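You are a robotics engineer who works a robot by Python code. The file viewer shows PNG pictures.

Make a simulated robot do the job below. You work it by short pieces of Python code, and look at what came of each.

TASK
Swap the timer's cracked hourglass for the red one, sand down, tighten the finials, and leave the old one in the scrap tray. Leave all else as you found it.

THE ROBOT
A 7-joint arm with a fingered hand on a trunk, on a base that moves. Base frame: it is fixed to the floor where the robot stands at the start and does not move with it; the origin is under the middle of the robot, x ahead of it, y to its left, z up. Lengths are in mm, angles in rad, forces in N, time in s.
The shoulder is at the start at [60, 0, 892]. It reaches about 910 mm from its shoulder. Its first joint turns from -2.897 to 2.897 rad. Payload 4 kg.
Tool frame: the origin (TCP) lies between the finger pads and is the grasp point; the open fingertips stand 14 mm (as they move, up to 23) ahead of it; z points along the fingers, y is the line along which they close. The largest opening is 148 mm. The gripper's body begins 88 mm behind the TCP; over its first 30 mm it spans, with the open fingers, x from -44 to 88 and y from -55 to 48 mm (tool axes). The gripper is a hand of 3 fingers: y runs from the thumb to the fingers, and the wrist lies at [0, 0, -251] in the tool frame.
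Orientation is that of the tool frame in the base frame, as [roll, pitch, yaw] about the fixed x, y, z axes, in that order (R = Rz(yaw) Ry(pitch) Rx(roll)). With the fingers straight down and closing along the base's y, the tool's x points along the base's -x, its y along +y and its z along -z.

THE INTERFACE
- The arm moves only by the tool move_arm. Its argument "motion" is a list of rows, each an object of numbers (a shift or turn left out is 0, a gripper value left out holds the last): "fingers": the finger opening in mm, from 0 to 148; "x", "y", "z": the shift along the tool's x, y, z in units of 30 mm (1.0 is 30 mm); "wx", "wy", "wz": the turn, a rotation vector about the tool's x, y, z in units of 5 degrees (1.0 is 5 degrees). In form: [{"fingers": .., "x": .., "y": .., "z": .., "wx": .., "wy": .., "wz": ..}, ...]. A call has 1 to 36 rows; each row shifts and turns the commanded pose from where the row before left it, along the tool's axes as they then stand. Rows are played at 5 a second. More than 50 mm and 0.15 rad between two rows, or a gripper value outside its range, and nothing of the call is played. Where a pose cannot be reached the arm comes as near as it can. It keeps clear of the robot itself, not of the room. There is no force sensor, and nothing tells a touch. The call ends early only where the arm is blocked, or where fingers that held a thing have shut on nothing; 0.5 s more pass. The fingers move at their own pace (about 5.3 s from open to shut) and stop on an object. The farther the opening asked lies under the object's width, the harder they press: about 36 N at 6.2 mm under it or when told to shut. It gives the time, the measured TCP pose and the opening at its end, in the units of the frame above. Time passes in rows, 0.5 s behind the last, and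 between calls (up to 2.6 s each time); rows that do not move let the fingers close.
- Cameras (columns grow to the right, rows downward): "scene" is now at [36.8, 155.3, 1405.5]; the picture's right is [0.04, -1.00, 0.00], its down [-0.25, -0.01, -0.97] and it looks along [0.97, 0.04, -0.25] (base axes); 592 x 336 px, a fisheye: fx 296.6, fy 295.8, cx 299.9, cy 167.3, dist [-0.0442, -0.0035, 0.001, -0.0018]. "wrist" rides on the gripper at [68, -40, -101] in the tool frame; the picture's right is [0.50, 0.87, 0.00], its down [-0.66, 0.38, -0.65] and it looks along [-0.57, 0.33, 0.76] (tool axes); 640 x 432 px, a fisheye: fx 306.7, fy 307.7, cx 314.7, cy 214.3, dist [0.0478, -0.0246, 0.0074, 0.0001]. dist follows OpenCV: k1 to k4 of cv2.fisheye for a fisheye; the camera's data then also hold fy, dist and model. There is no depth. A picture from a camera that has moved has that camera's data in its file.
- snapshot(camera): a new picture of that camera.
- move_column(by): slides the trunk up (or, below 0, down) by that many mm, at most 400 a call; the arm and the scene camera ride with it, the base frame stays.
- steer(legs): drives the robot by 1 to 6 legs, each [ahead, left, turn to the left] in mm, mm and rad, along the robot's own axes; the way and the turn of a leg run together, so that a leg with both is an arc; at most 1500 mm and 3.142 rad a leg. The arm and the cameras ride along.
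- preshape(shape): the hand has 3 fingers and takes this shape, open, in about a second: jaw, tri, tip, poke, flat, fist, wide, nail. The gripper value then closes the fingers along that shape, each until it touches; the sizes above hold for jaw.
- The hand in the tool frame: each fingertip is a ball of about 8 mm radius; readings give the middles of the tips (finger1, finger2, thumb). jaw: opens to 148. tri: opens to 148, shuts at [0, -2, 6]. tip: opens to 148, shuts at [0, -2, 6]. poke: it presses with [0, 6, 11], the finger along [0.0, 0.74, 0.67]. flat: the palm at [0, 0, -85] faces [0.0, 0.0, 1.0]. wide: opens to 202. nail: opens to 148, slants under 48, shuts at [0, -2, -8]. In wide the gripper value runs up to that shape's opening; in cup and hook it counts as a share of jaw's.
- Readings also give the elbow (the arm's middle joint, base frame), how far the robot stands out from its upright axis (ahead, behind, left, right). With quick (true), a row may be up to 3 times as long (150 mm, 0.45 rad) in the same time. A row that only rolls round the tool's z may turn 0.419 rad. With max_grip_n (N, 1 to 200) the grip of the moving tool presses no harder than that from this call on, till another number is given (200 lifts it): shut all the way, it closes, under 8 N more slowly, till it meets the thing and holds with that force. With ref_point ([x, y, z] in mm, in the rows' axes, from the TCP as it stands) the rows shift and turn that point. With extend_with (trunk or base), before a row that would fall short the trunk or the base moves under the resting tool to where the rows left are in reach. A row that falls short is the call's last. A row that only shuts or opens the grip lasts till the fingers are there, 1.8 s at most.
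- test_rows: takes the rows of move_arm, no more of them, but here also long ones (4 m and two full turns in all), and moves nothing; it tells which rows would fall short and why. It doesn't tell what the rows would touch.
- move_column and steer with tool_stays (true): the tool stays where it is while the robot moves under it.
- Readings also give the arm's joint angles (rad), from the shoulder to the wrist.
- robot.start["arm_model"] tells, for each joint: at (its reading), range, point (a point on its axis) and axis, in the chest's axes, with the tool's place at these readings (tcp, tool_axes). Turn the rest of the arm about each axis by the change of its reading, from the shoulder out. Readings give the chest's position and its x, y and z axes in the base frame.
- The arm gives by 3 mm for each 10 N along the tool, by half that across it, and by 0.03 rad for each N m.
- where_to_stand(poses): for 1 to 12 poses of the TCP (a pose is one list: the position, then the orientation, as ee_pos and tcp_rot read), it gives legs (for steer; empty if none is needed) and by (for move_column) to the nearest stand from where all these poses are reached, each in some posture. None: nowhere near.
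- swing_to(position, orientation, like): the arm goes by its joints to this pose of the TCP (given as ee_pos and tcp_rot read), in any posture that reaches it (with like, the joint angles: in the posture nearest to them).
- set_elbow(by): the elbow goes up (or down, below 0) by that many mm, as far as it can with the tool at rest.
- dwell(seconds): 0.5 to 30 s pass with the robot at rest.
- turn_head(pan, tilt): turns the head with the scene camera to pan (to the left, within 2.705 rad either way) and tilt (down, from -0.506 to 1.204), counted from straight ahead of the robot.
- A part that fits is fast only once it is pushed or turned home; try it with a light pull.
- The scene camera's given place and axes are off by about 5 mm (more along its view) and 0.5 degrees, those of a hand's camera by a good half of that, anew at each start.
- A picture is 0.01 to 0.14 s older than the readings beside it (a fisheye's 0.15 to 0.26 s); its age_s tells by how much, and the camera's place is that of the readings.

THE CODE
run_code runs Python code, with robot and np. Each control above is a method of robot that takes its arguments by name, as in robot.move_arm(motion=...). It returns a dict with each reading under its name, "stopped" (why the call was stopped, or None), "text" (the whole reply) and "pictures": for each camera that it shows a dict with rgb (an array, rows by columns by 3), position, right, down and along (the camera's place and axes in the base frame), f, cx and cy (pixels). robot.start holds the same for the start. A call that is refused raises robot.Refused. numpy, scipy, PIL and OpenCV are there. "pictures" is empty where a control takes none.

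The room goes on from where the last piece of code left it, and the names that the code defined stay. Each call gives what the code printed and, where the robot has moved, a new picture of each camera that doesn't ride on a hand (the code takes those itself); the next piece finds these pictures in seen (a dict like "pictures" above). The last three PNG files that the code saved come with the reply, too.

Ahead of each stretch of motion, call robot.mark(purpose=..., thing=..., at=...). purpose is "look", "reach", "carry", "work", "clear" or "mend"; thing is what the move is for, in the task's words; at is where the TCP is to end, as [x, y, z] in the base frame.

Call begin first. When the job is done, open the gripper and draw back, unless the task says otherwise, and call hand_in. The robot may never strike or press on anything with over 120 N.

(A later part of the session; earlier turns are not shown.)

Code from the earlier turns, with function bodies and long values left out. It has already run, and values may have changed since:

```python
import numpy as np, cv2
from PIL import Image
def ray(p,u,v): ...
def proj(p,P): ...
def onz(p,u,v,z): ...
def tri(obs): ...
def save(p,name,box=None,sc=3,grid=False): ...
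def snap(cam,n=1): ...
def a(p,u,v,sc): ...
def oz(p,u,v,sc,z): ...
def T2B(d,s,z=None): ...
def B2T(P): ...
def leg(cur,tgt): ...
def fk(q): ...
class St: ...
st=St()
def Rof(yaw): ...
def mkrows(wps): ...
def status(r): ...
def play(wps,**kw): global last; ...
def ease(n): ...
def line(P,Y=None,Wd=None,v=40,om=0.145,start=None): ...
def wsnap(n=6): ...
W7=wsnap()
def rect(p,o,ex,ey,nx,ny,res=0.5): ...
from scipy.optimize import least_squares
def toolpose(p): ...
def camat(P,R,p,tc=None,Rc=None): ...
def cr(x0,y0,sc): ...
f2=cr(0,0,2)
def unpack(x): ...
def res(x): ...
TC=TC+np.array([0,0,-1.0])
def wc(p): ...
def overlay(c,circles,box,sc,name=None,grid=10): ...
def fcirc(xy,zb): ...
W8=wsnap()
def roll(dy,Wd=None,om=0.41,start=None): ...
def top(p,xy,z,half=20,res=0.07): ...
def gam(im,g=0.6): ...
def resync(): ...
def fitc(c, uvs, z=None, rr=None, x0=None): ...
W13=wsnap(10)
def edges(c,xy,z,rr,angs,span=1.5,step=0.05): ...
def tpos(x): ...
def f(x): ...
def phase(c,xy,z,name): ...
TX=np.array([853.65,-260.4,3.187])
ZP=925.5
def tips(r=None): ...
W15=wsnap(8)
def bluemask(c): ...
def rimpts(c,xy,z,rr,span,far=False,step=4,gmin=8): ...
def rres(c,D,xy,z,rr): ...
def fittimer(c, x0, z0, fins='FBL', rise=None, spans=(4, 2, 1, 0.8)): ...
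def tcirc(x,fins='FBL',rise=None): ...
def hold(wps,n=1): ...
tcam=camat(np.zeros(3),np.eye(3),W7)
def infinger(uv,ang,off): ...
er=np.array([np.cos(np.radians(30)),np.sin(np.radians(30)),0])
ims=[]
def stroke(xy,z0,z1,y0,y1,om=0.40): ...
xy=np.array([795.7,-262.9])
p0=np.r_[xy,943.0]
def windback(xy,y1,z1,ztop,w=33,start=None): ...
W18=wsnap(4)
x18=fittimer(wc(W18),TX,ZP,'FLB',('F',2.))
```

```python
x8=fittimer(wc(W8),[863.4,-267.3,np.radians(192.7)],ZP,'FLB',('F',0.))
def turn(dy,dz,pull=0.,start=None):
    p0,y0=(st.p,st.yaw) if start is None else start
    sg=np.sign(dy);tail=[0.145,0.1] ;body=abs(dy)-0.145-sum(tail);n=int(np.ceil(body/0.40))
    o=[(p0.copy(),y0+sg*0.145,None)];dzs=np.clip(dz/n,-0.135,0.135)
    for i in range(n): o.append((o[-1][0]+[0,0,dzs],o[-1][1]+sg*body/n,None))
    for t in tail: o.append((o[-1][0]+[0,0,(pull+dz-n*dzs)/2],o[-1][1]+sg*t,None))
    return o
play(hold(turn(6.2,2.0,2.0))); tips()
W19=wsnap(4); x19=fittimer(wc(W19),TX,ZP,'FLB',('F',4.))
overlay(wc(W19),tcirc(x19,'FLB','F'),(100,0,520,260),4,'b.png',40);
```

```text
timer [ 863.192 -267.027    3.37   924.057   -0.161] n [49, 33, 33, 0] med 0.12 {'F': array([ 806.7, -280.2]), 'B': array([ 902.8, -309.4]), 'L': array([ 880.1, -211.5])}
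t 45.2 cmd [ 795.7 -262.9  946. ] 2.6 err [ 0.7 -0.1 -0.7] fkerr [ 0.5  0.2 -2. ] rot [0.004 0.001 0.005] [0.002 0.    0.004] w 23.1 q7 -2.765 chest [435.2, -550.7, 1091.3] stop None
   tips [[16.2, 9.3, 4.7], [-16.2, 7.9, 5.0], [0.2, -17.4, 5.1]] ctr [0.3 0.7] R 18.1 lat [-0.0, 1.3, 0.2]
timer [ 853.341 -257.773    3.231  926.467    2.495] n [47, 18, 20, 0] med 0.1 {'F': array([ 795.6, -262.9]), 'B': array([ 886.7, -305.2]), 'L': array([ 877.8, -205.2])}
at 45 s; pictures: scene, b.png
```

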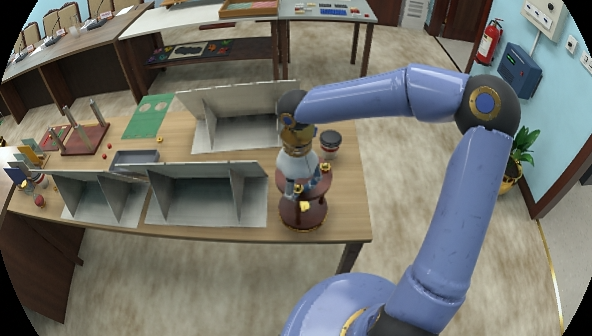

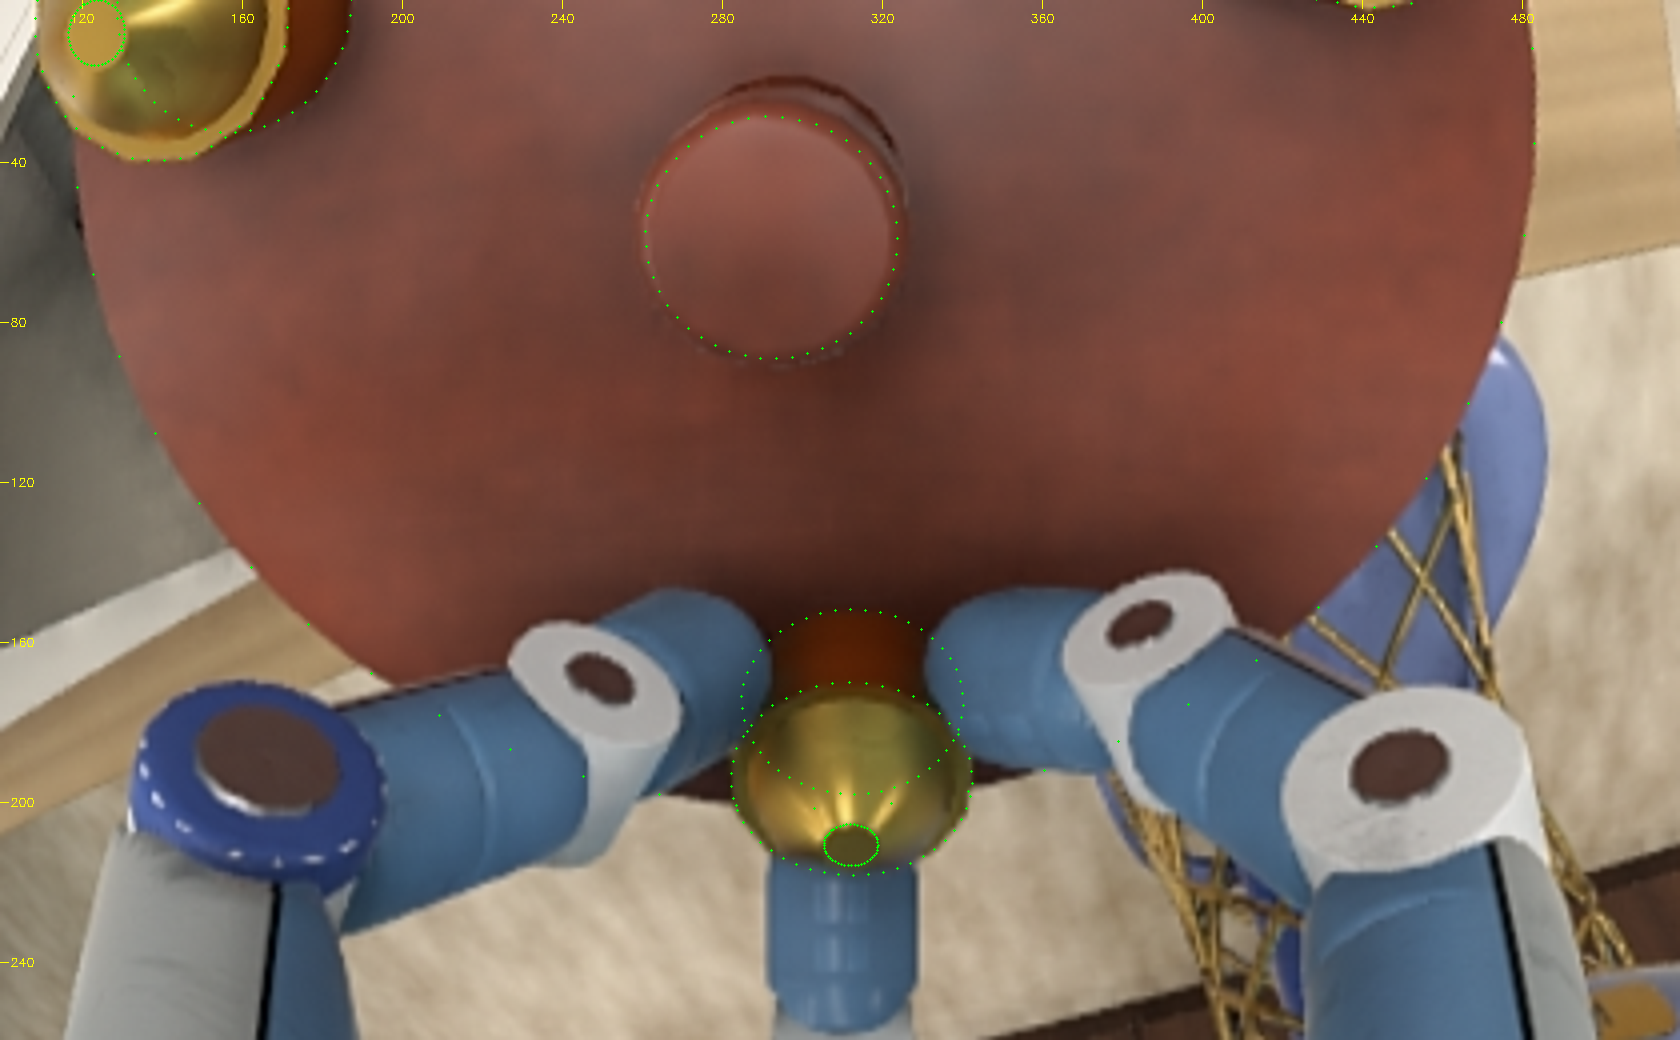

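```python
def regrip(xy,y1,z1,zrel=None):
    p0=np.r_[st.p[:2],z1 if zrel is None else zrel]
    return [(p0,st.yaw,33)]*2+windback(xy,y1,z1,951,start=(p0,st.yaw))+[(np.r_[xy,z1],y1,18)]
play(regrip(xy,-3.6,942.5,944)); tips()
W20=wsnap(4); x20=fittimer(wc(W20),x19[:3],ZP,'FLB',('F',2.5))
play(hold(turn(6.2,1.4,1.4))); tips()
W21=wsnap(4); x21=fittimer(wc(W21),x20[:3],ZP,'FLB',('F',4.5))
overlay(wc(W21),tcirc(x21,'FLB','F'),(100,0,520,260),4,'b.png',40);
```

```text
t 50.9 cmd [ 795.7 -262.9  942.5] -3.6 err [-0.1  0.2 -0.9] fkerr [ 0.5  0.3 -0.2] rot [ 0.007 -0.002  0.001] [ 0.007 -0.004  0.001] w 23.5 q7 2.707 chest [435.1, -550.9, 1091.6] stop None
   tips [[16.2, 9.3, 4.7], [-16.1, 8.6, 4.7], [0.2, -17.4, 5.1]] ctr [0.2 0.7] R 18.1 lat [-0.0, 0.6, 0.2]
timer [ 853.613 -259.952    3.192  925.707    2.577] n [48, 19, 12, 14] med 0.11 {'F': array([ 795.7, -262.9]), 'B': array([ 885.1, -308.6]), 'L': array([ 880. , -208.3])}
t 55.0 cmd [ 795.7 -262.9  945.3] 2.6 err [-0.6  1.6 -1.3] fkerr [-0.2 -1.  -1.4] rot [-0.    -0.001  0.003] [ 0.001 -0.004  0.004] w 24.1 q7 -2.73 chest [434.6, -552.4, 1091.7] stop None
   tips [[16.2, 9.3, 4.7], [-15.2, 9.0, 4.5], [0.2, -17.4, 5.1]] ctr [0.6 0.5] R 17.9 lat [-0.0, -0.2, 0.2]
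timer [ 853.391 -259.55     3.201  926.053    3.81 ] n [47, 19, 18, 5] med 0.09 {'F': array([ 795.5, -263. ]), 'B': array([ 885.3, -308. ]), 'L': array([ 879.4, -207.7])}
at 55 s; pictures: scene, b.png
```

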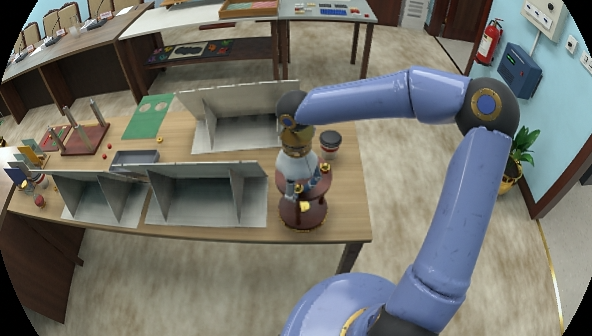

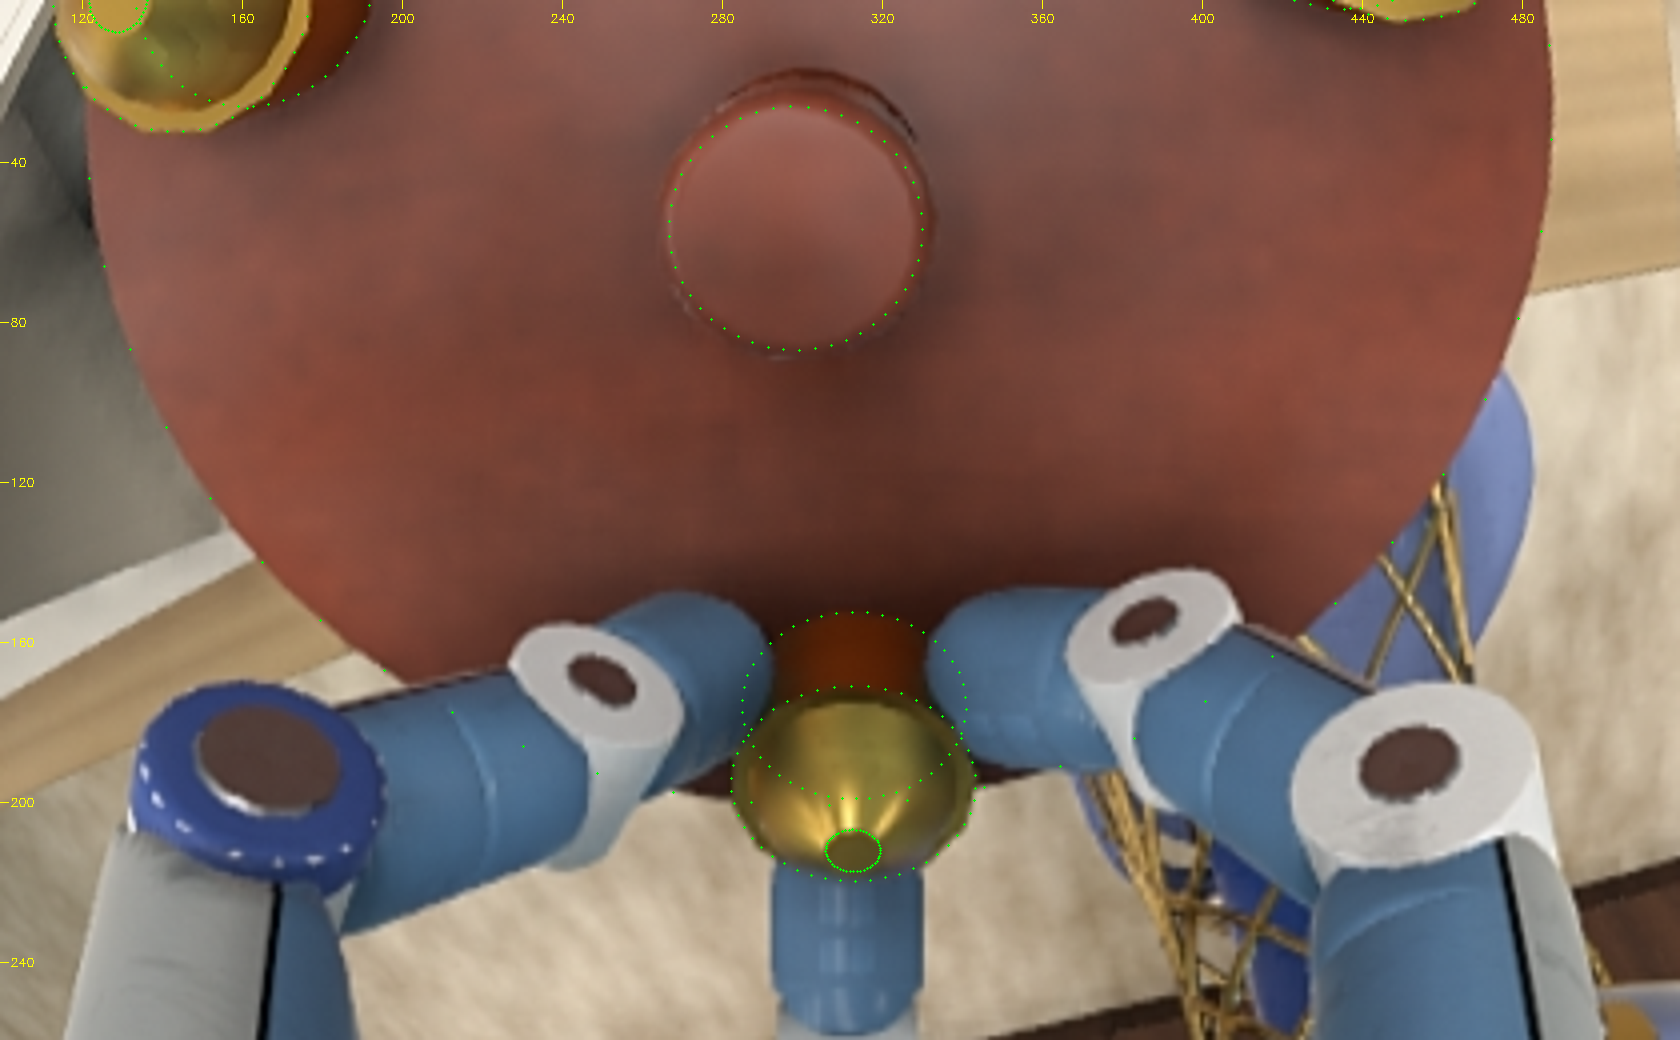

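```python
def lat():
    t=np.array(last['fingertips']);return np.array([-t[i,0]*np.sin(a_)+t[i,1]*np.cos(a_) for i,a_ in enumerate(np.radians([30,150,-90]))])
xa=x21
for it in range(3):
    play(regrip(xy,-3.6,940+xa[4],st.p[2]-1.2)); tips()
    Wb=wsnap(4); xb=fittimer(wc(Wb),xa[:3],ZP,'FLB',('F',xa[4]))
    if abs(xb[4]-xa[4])>0.5 or abs(lat()).max()>3: print('odd'); Wa=Wb; xa=xb; break
    play(hold(turn(6.2,1.3,1.5))); tips()
    Wa=wsnap(4); xa=fittimer(wc(Wa),xb[:3],ZP,'FLB',('F',xb[4]+2))
    if xa[4]-xb[4]>1.9 or abs(lat()).max()>3 or xa[4]-xb[4]<0.8: print('free?'); break
overlay(wc(Wa),tcirc(xa,'FLB','F'),(100,0,520,260),4,'b.png',40);
```

```text
t 60.6 cmd [ 795.7 -262.9  943.8] -3.6 err [-0.7  1.4  0.2] fkerr [-0.9 -1.  -0.2] rot [0.001 0.004 0.002] [0.002 0.002 0.002] w 23.5 q7 2.723 chest [434.5, -552.6, 1092.2] stop None
   tips [[16.2, 9.3, 4.7], [-15.6, 8.2, 5.4], [0.2, -17.4, 5.1]] ctr [0.6 0.5] R 17.9 lat [-0.0, 0.7, 0.2]
timer [ 853.19  -260.079    3.192  925.607    3.802] n [49, 21, 11, 13] med 0.09 {'F': array([ 795.3, -263. ]), 'B': array([ 884.7, -308.8]), 'L': array([ 879.6, -208.4])}
t 64.7 cmd [ 795.7 -262.9  946.6] 2.6 err [-1.4  0.2 -0. ] fkerr [-0.7 -0.3  1. ] rot [-0.001  0.001  0.001] [0.    0.    0.001] w 23.2 q7 -2.717 chest [434.9, -551.8, 1091.9] stop None
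   tips [[16.4, 9.1, 6.1], [-14.9, 8.7, 4.7], [0.2, -17.4, 5.1]] ctr [0.9 0.4] R 17.8 lat [-0.3, -0.1, 0.2]
timer [ 853.015 -260.116    3.197  926.059    6.12 ] n [43, 19, 17, 4] med 0.07 {'F': array([ 795.1, -263.3]), 'B': array([ 884.7, -308.7]), 'L': array([ 879.2, -208.4])}
free?
at 65 s; pictures: scene, b.png
```

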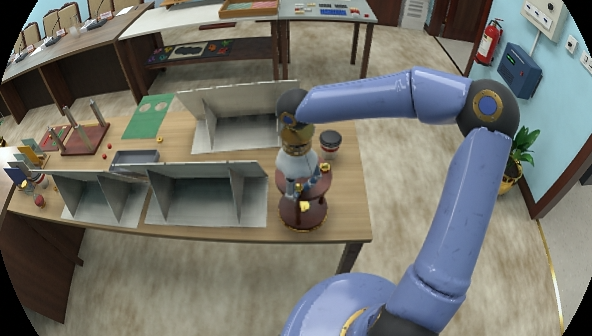

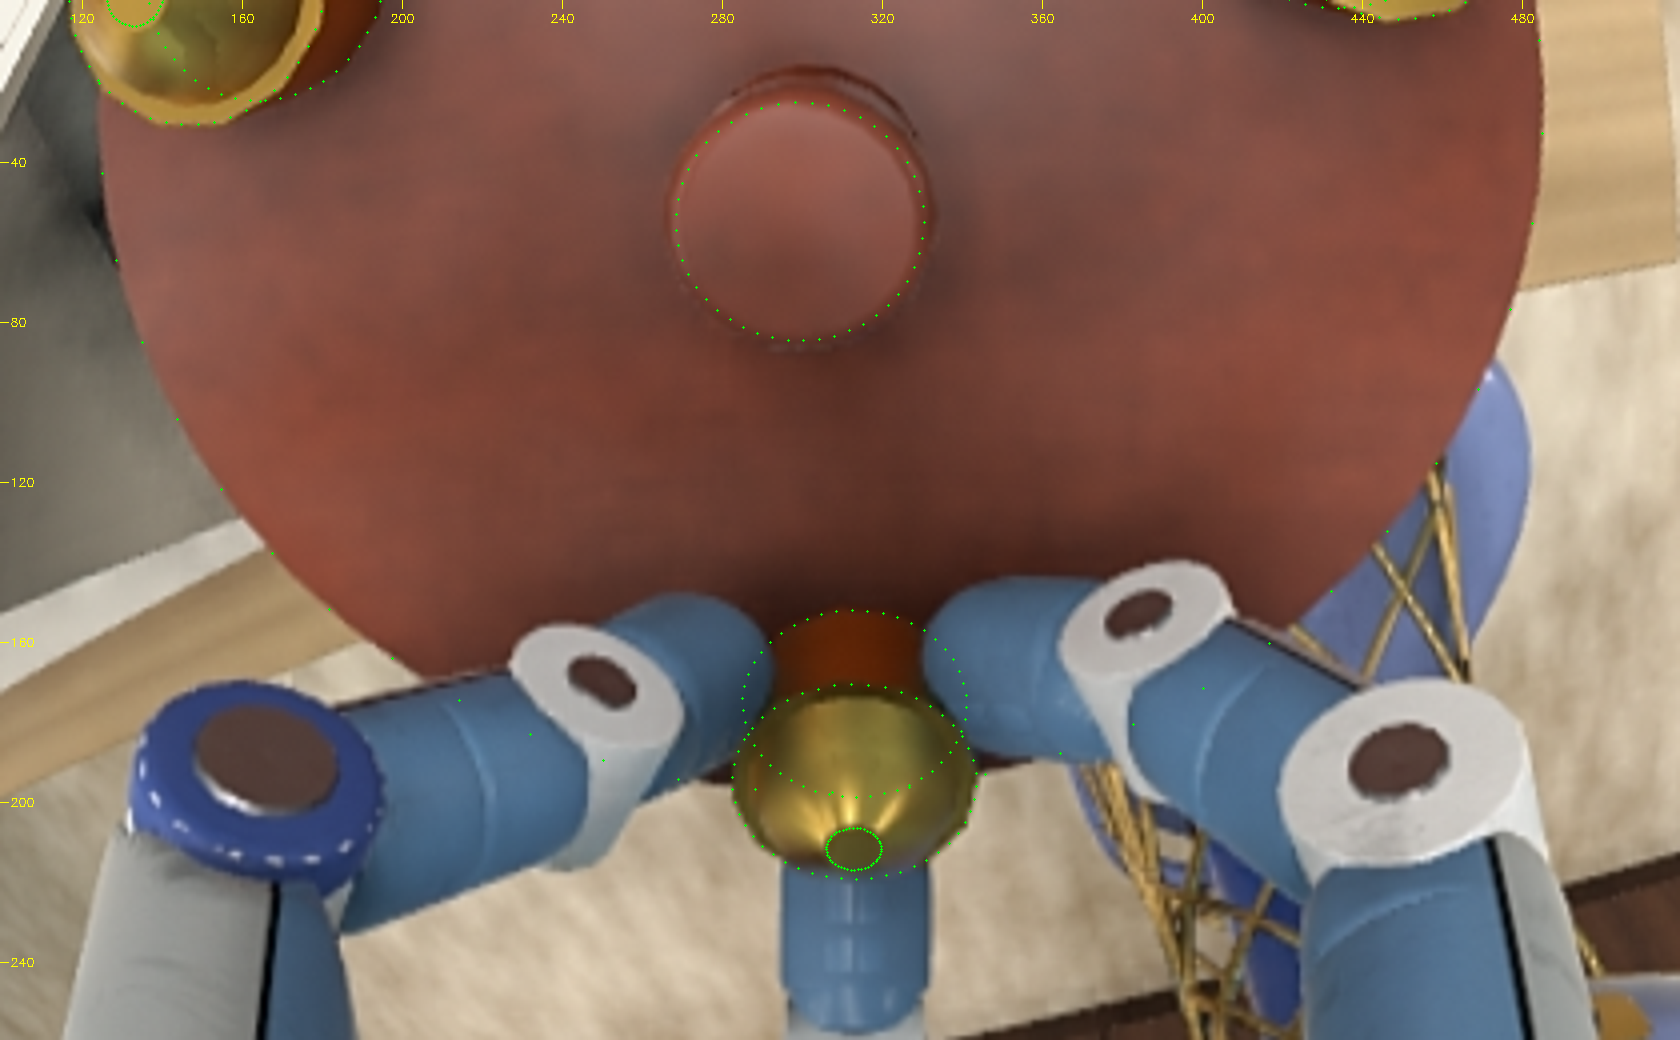

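```python
robot.mark(purpose='carry',thing='front finial',at=T2B(55,62,751).tolist())
Wfree=Wa
play(hold([(st.p+[0,0,dz],st.yaw,None) for dz in (2,5,9,14,19,22)])); tips()
W22=wsnap(6); x22=fittimer(wc(W22),xa[:3],ZP,'LB')
overlay(wc(W22),tcirc(x22,'LB')+[(tpos(x22)['F'],x22[3],4)],(0,0,640,432),3,'b.png',40);
save(W13,'a.png',(130,110,190,170),12,10)
```

```text
t 66.3 cmd [ 795.7 -262.9  968.6] 2.6 err [-0.8  2.   0.9] fkerr [-0.5  0.1  1.8] rot [-0.001  0.001 -0.   ] [ 0.001  0.001 -0.003] w 23.2 q7 -2.745 chest [434.9, -551.7, 1091.9] stop None
   tips [[16.4, 9.1, 6.1], [-14.9, 8.7, 4.7], [0.2, -17.4, 5.1]] ctr [0.9 0.4] R 17.8 lat [-0.3, -0.1, 0.2]
timer [ 853.189 -260.       3.195  925.259    0.   ] n [53, 15, 0] med 0.08 {'F': array([ 795.3, -263.1]), 'B': array([ 884.8, -308.6]), 'L': array([ 879.5, -208.3])}
at 66 s; pictures: scene, b.png, a.png
```

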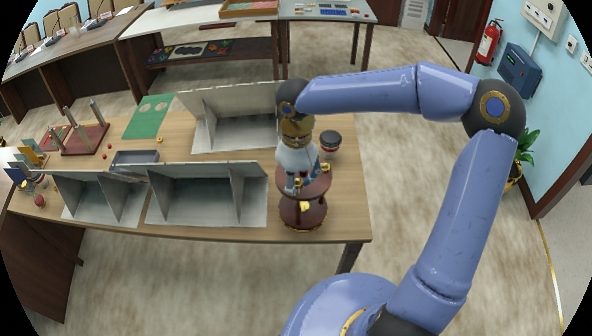

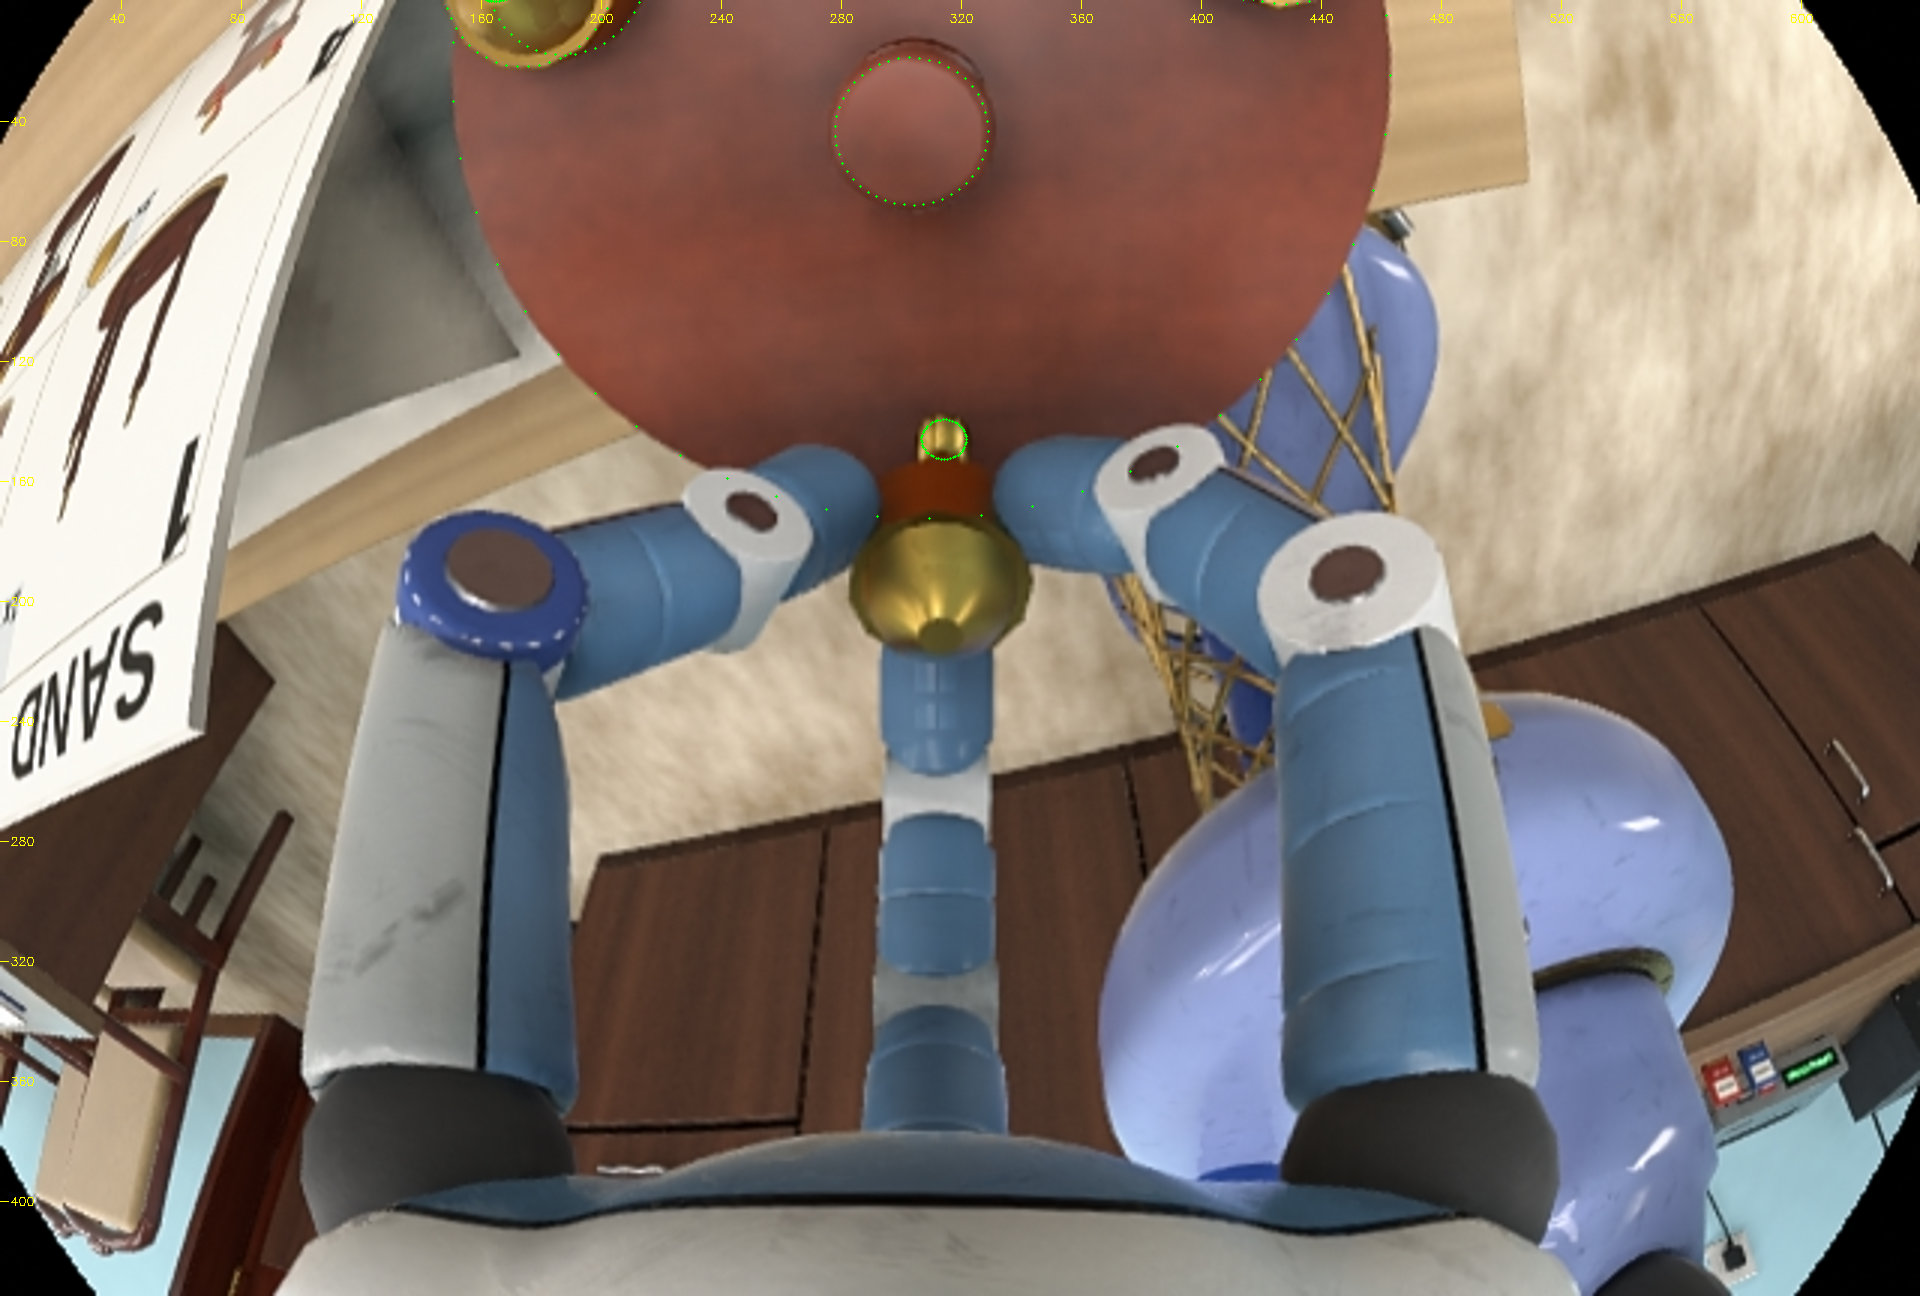

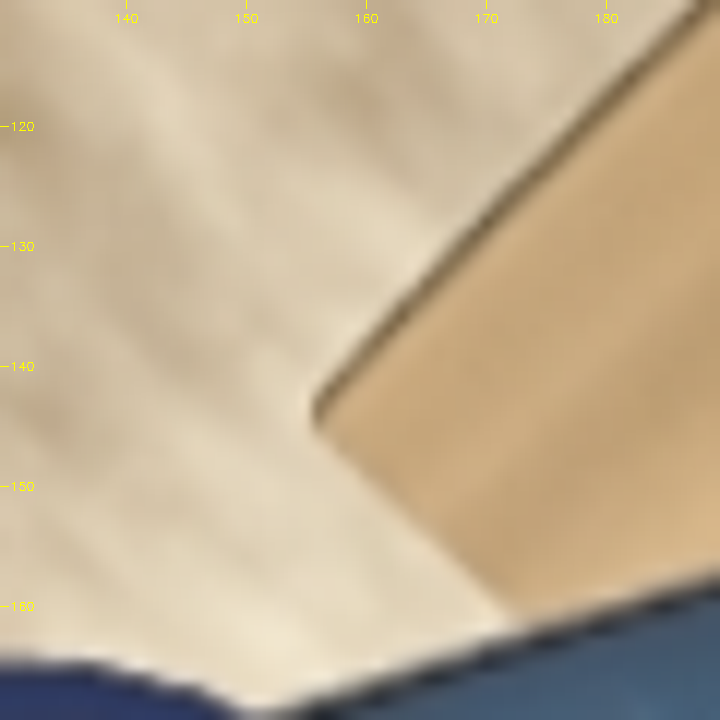

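```python
def path(pts,v=35,om=0.145,rnd=30,Wd=None,start=None):
    # pts: [(xyz,yaw)], corners rounded, paced by the slower of shift and roll
    p0,y0=(st.p,st.yaw) if start is None else start
    Q=[np.r_[p0,y0]]+[np.r_[p,y] for p,y in pts];D=[Q[0]]
    for i in range(1,len(Q)-1):
        la=np.linalg.norm((Q[i]-Q[i-1])[:3]);lb=np.linalg.norm((Q[i+1]-Q[i])[:3])
        A=Q[i]+(Q[i-1]-Q[i])*min(rnd/max(la,1e-6),0.5);B=Q[i]+(Q[i+1]-Q[i])*min(rnd/max(lb,1e-6),0.5)
        D+=[(1-t)**2*A+2*t*(1-t)*Q[i]+t*t*B for t in np.linspace(0,1,15)]
    D=np.array(D+[Q[-1]]);dd=np.diff(D,axis=0)
    c=np.r_[0,np.cumsum(np.maximum(np.linalg.norm(dd[:,:3],axis=1)/v,abs(dd[:,3])/om))]
    n=1
    while np.diff(np.r_[0,ease(n)]).max()*c[-1]>1: n+=1
    o=np.stack([np.interp(ease(n)*c[-1],c,D[:,k]) for k in range(4)],1)
    return [(q[:3],q[3],Wd) for q in o]
print(tri([(wc(W13),156,145.3),a(wc(W22),1530,181,3)]))
play(hold(path([(T2B(50,150,975),2.25),(T2B(55,62,955),1.9),(T2B(55,62,785),1.1)])));tips()
W23=wsnap(6); save(W23,'b.png',sc=3,grid=40)
```

```text
(array([ 818.38479765, -490.13021059,  740.50167522]), [array([ 0.1, -0. ]), array([0.1, 0. ])])
t 69.4 cmd [ 853.5 -423.2  785. ] 1.1 err [-0.2 -0.6  1.5] fkerr [-0.8 -1.3  1.9] rot [-0.002 -0.003  0.004] [ 0.    -0.003  0.003] w 22.4 q7 -1.503 chest [434.6, -551.8, 1093.0] stop None
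   tips [[15.4, 10.1, 5.7], [-15.8, 8.8, 5.6], [-0.1, -16.8, 5.0]] ctr [0.2 1. ] R 17.8 lat [1.0, 0.3, -0.1]
at 69 s; pictures: scene, b.png
```

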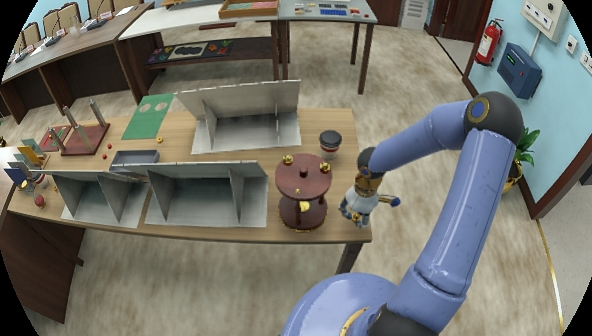

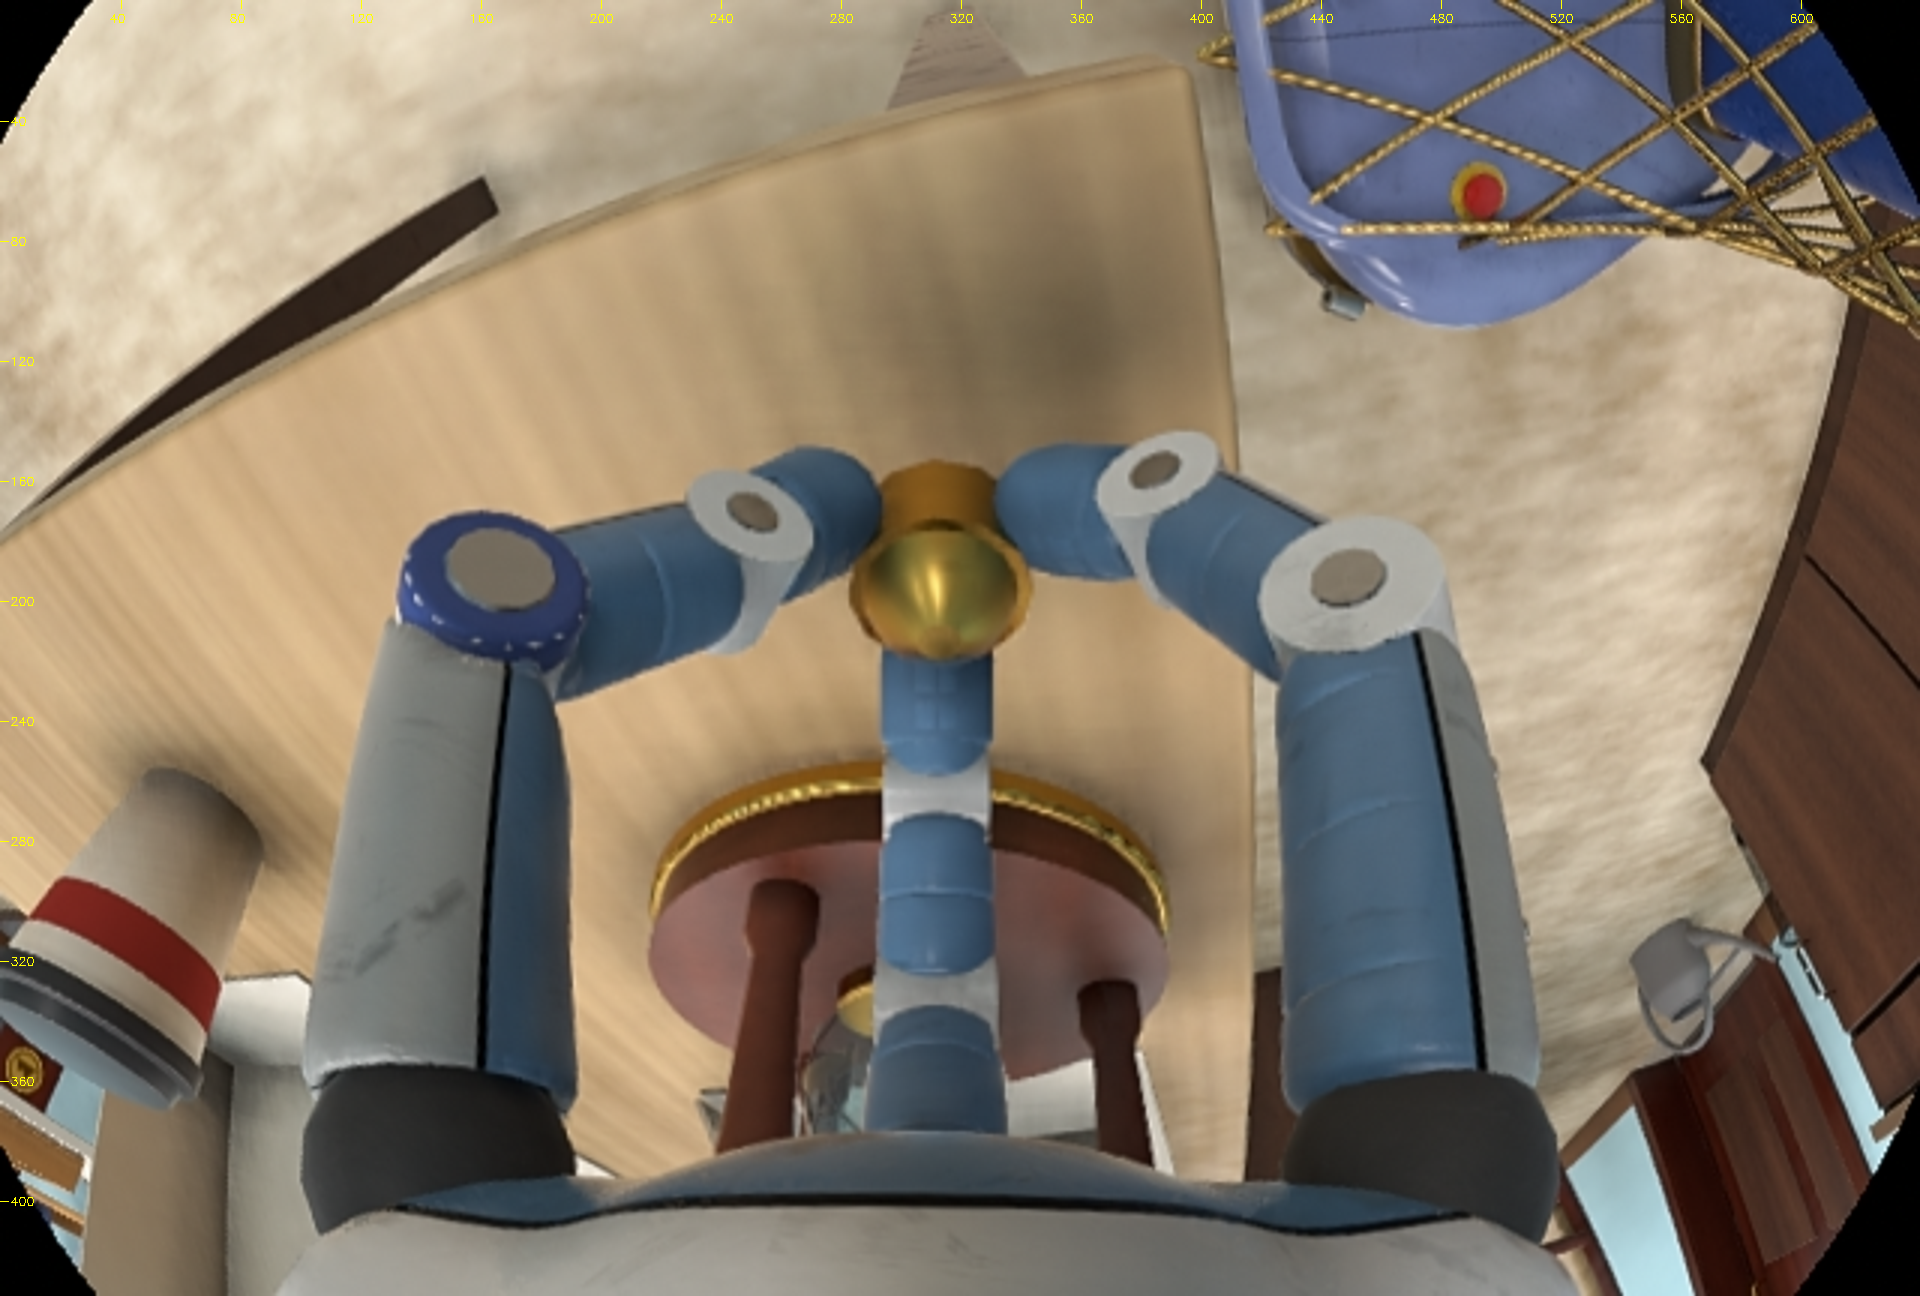

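```python
f3=cr(0,0,3);c=wc(W23)
print(tri([(wc(W13),156,145.3),a(wc(W22),1530,181,3),a(c,1191,66,3)]))
K_=x22[:2]
for nm,uvs,rr in [('ring bottom',f3((880,761),(800,768),(720,795),(1000,770),(1080,800)),78),('base top',f3((870,840),(760,857),(680,897),(650,960),(1020,850),(1120,893),(1167,960),(1050,1073),(700,1040)),75)]:
    print(nm,fitc(c,uvs,rr=rr,x0=[*K_,740]))
    s_=least_squares(lambda x:[np.linalg.norm(onz(c,*uv,x[0])[:2]-K_)-x[1] for uv in uvs],[740,77]);print(s_.x,np.round(s_.fun,1))
print('cup',B2T(np.r_[fitc(c,f3((145,775),(175,766),(230,793),(262,835)),z=740,rr=27,x0=[*T2B(337,113),27])[0],740]))
print('b3 foot',B2T(onz(c,*f3((303,974))[0],740)))
```

```text
(array([ 818.41273791, -491.4836375 ,  738.8040705 ]), [array([-0.2, -0.3]), array([ 0.3, -0.2]), array([-0.3,  0.5])])
ring bottom (array([ 855.21, -260.46,  741.19]), array([-0.4,  0.1,  0. ,  0.5, -0.2]))
[742.62504335  79.92076376] [-0.1  0.8  0.8  0.  -1.6]
base top (array([ 854.07, -261.54,  763.59]), array([ 0.2, -0.2, -1. , -1.6,  1.5,  0.3, -0.8, -0.7,  2.2]))
[762.79038919  75.52330021] [ 0.3  0.2 -0.3 -0.8  1.2 -0.4 -1.7 -1.4  2.9]
cup [329.4 122.3 740. ]
b3 foot [375.6 220.2 740. ]
at 69 s; pictures: none, as the robot has not moved
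```

```python
ZT=740.
PARK={'F':T2B(55,62),'B':T2B(125,62),'L':T2B(195,62)}
P=np.r_[PARK['F'],752.7]
play([(np.r_[PARK['F'],z],st.yaw,None) for z in (778,767,759,755,752.7,752.7)]+[(P,st.yaw,36)]);tips()
W24=wsnap(4); overlay(wc(W24),fcirc(PARK['F'],ZT),(220,100,410,280),5,'a.png')
TX=x22[:3].copy();FX=tpos(TX);ZP=925.7
robot.mark(purpose='reach',thing='right rear finial',at=[*FX['B'].tolist(),940])
wp=path([(T2B(55,62,800),1.1),(T2B(55,62,900),0.3),(T2B(70,75,985),-1.2),(np.r_[FX['B'],990],-3.3),(np.r_[FX['B'],965],-3.85)],v=35,om=0.38,Wd=38)
print(len(wp))
play(hold(wp),quick=True)
W25=wsnap(4); x25=fittimer(wc(W25),TX,ZP,'LB')
overlay(wc(W25),tcirc(x25,'LB')+fcirc(PARK['F'],ZT),(0,0,640,432),2.5,'b.png',40);
```

```text
t 72.1 cmd [ 853.5 -423.2  752.7] 1.1 err [-0.9  0.2  0.9] fkerr [-2.6 -0.5  1.9] rot [-0.002 -0.003  0.004] [-0.001 -0.002  0.002] w 37.1 q7 -1.421 chest [434.5, -551.8, 1092.9] stop None
   tips [[20.0, 12.3, 4.9], [-20.0, 12.5, 4.8], [0.1, -24.3, 5.2]] ctr [-0.1 -0.5] R 23.8 lat [0.7, -0.8, 0.1]
16
t 75.8 cmd [ 884.8 -308.6  965. ] -3.85 err [-2.5 -0.2 -0.6] fkerr [-2.  -0.8  1.2] rot [ 0.002 -0.002 -0.004] [ 0.003 -0.003 -0.003] w 38.1 q7 2.827 chest [434.4, -551.8, 1092.6] stop None
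timer [ 853.534 -260.151    3.193  925.355    0.   ] n [55, 7, 33] med 0.08 {'F': array([ 795.6, -263.1]), 'B': array([ 885.1, -308.8]), 'L': array([ 879.9, -208.5])}
at 76 s; pictures: scene, a.png, b.png
```

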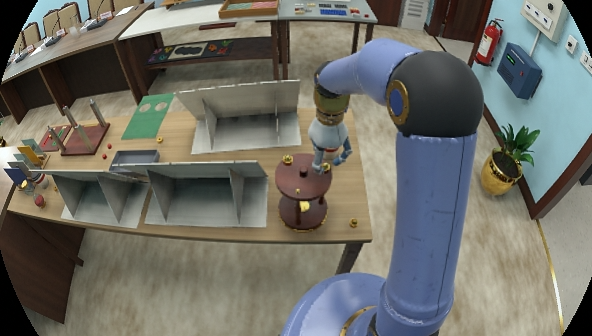

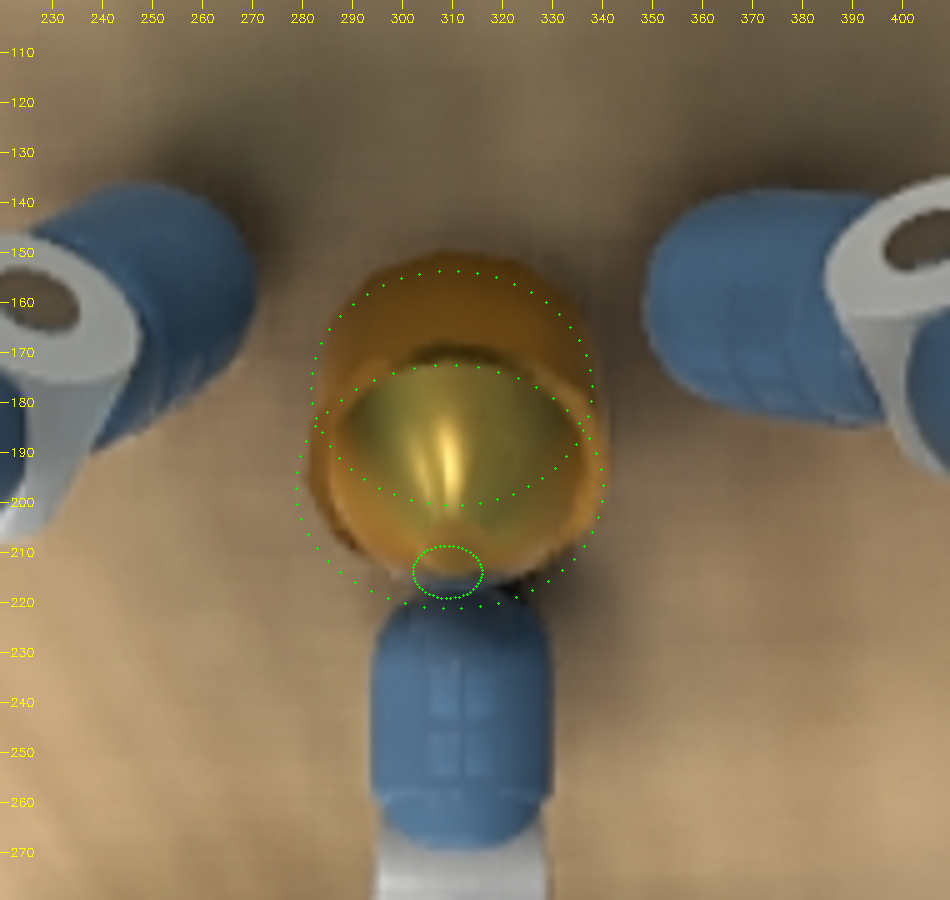

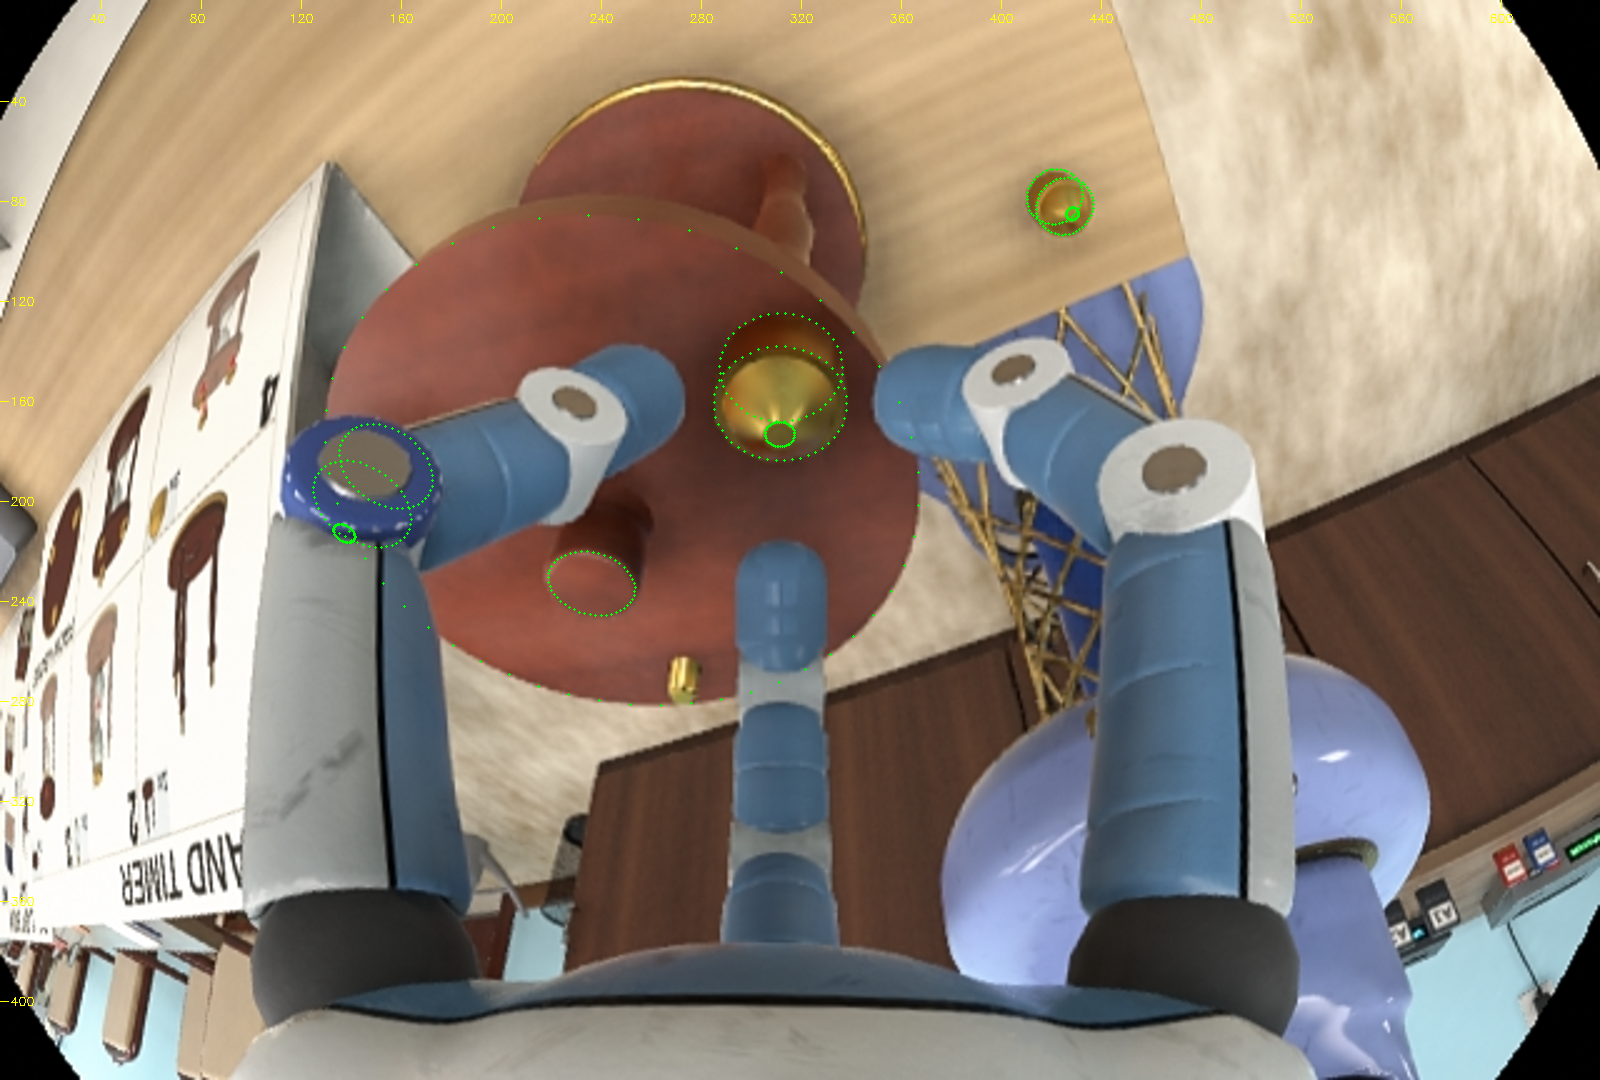

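```python
tl=T2B(85,329,1003);bl=T2B(237,329,742);ey=(bl-tl)/np.linalg.norm(bl-tl);ex=T2B(80,745,1003)-tl;ex/=np.linalg.norm(ex)
Image.fromarray(rect(wc(W25),tl,ex,ey,420,305,0.35)).save('a.png')
xy=np.array([886.2,-308.5])
phase(wc(W25),tpos(x25)['B'],x25[3]+14.8,'B before')
P=np.r_[xy,940.0]
play(line(P,Wd=33,v=10)+[(P,st.yaw,18)],max_grip_n=12);tips()
robot.mark(purpose='work',thing='right rear finial',at=P.tolist())
play(hold(line(P,st.yaw+0.785,om=0.2)));tips()
W26=wsnap(6); x26=fittimer(wc(W26),TX,ZP,'LB',('B',0.)); phase(wc(W26),tpos(x26)['B'],x26[3]+14.8+x26[4],'B after')
overlay(wc(W26),tcirc(x26,'LB','B'),(100,60,520,360),4,'b.png',40);
```

```text
B before r 12.74 c [ 884.88 -308.69] amp 0.17 corner deg 2.8
t 77.9 cmd [ 886.2 -308.5  940. ] -3.85 err [-2.1 -0.5  1.1] fkerr [-2.3 -0.8  1.5] rot [ 0.    -0.008  0.002] [ 0.    -0.005  0.002] w 23.3 q7 2.827 chest [434.4, -551.8, 1092.6] stop None
   tips [[16.4, 9.3, 5.1], [-15.0, 8.1, 4.5], [0.4, -17.7, 5.5]] ctr [1.  0.2] R 17.9 lat [-0.1, 0.5, 0.4]
t 79.4 cmd [ 886.2 -308.5  940. ] -3.065 err [-2.5 -0.5  1. ] fkerr [-1.4  1.3  2.4] rot [-0.002 -0.001  0.005] [ 0.    -0.002  0.005] w 23.0 q7 2.131 chest [434.8, -549.9, 1092.5] stop None
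   tips [[16.2, 9.5, 5.0], [-15.0, 8.1, 4.5], [-0.6, -17.0, 5.1]] ctr [1.  0.6] R 17.7 lat [0.1, 0.5, -0.6]
timer [ 853.945 -259.739    3.197  925.536    0.627] n [61, 29, 17] med 0.1 {'F': array([ 796. , -262.9]), 'B': array([ 885.7, -308.3]), 'L': array([ 880.1, -208. ])}
B after r 12.96 c [ 886.03 -308.41] amp 0.1 corner deg 10.0
at 79 s; pictures: scene, a.png, b.png
```

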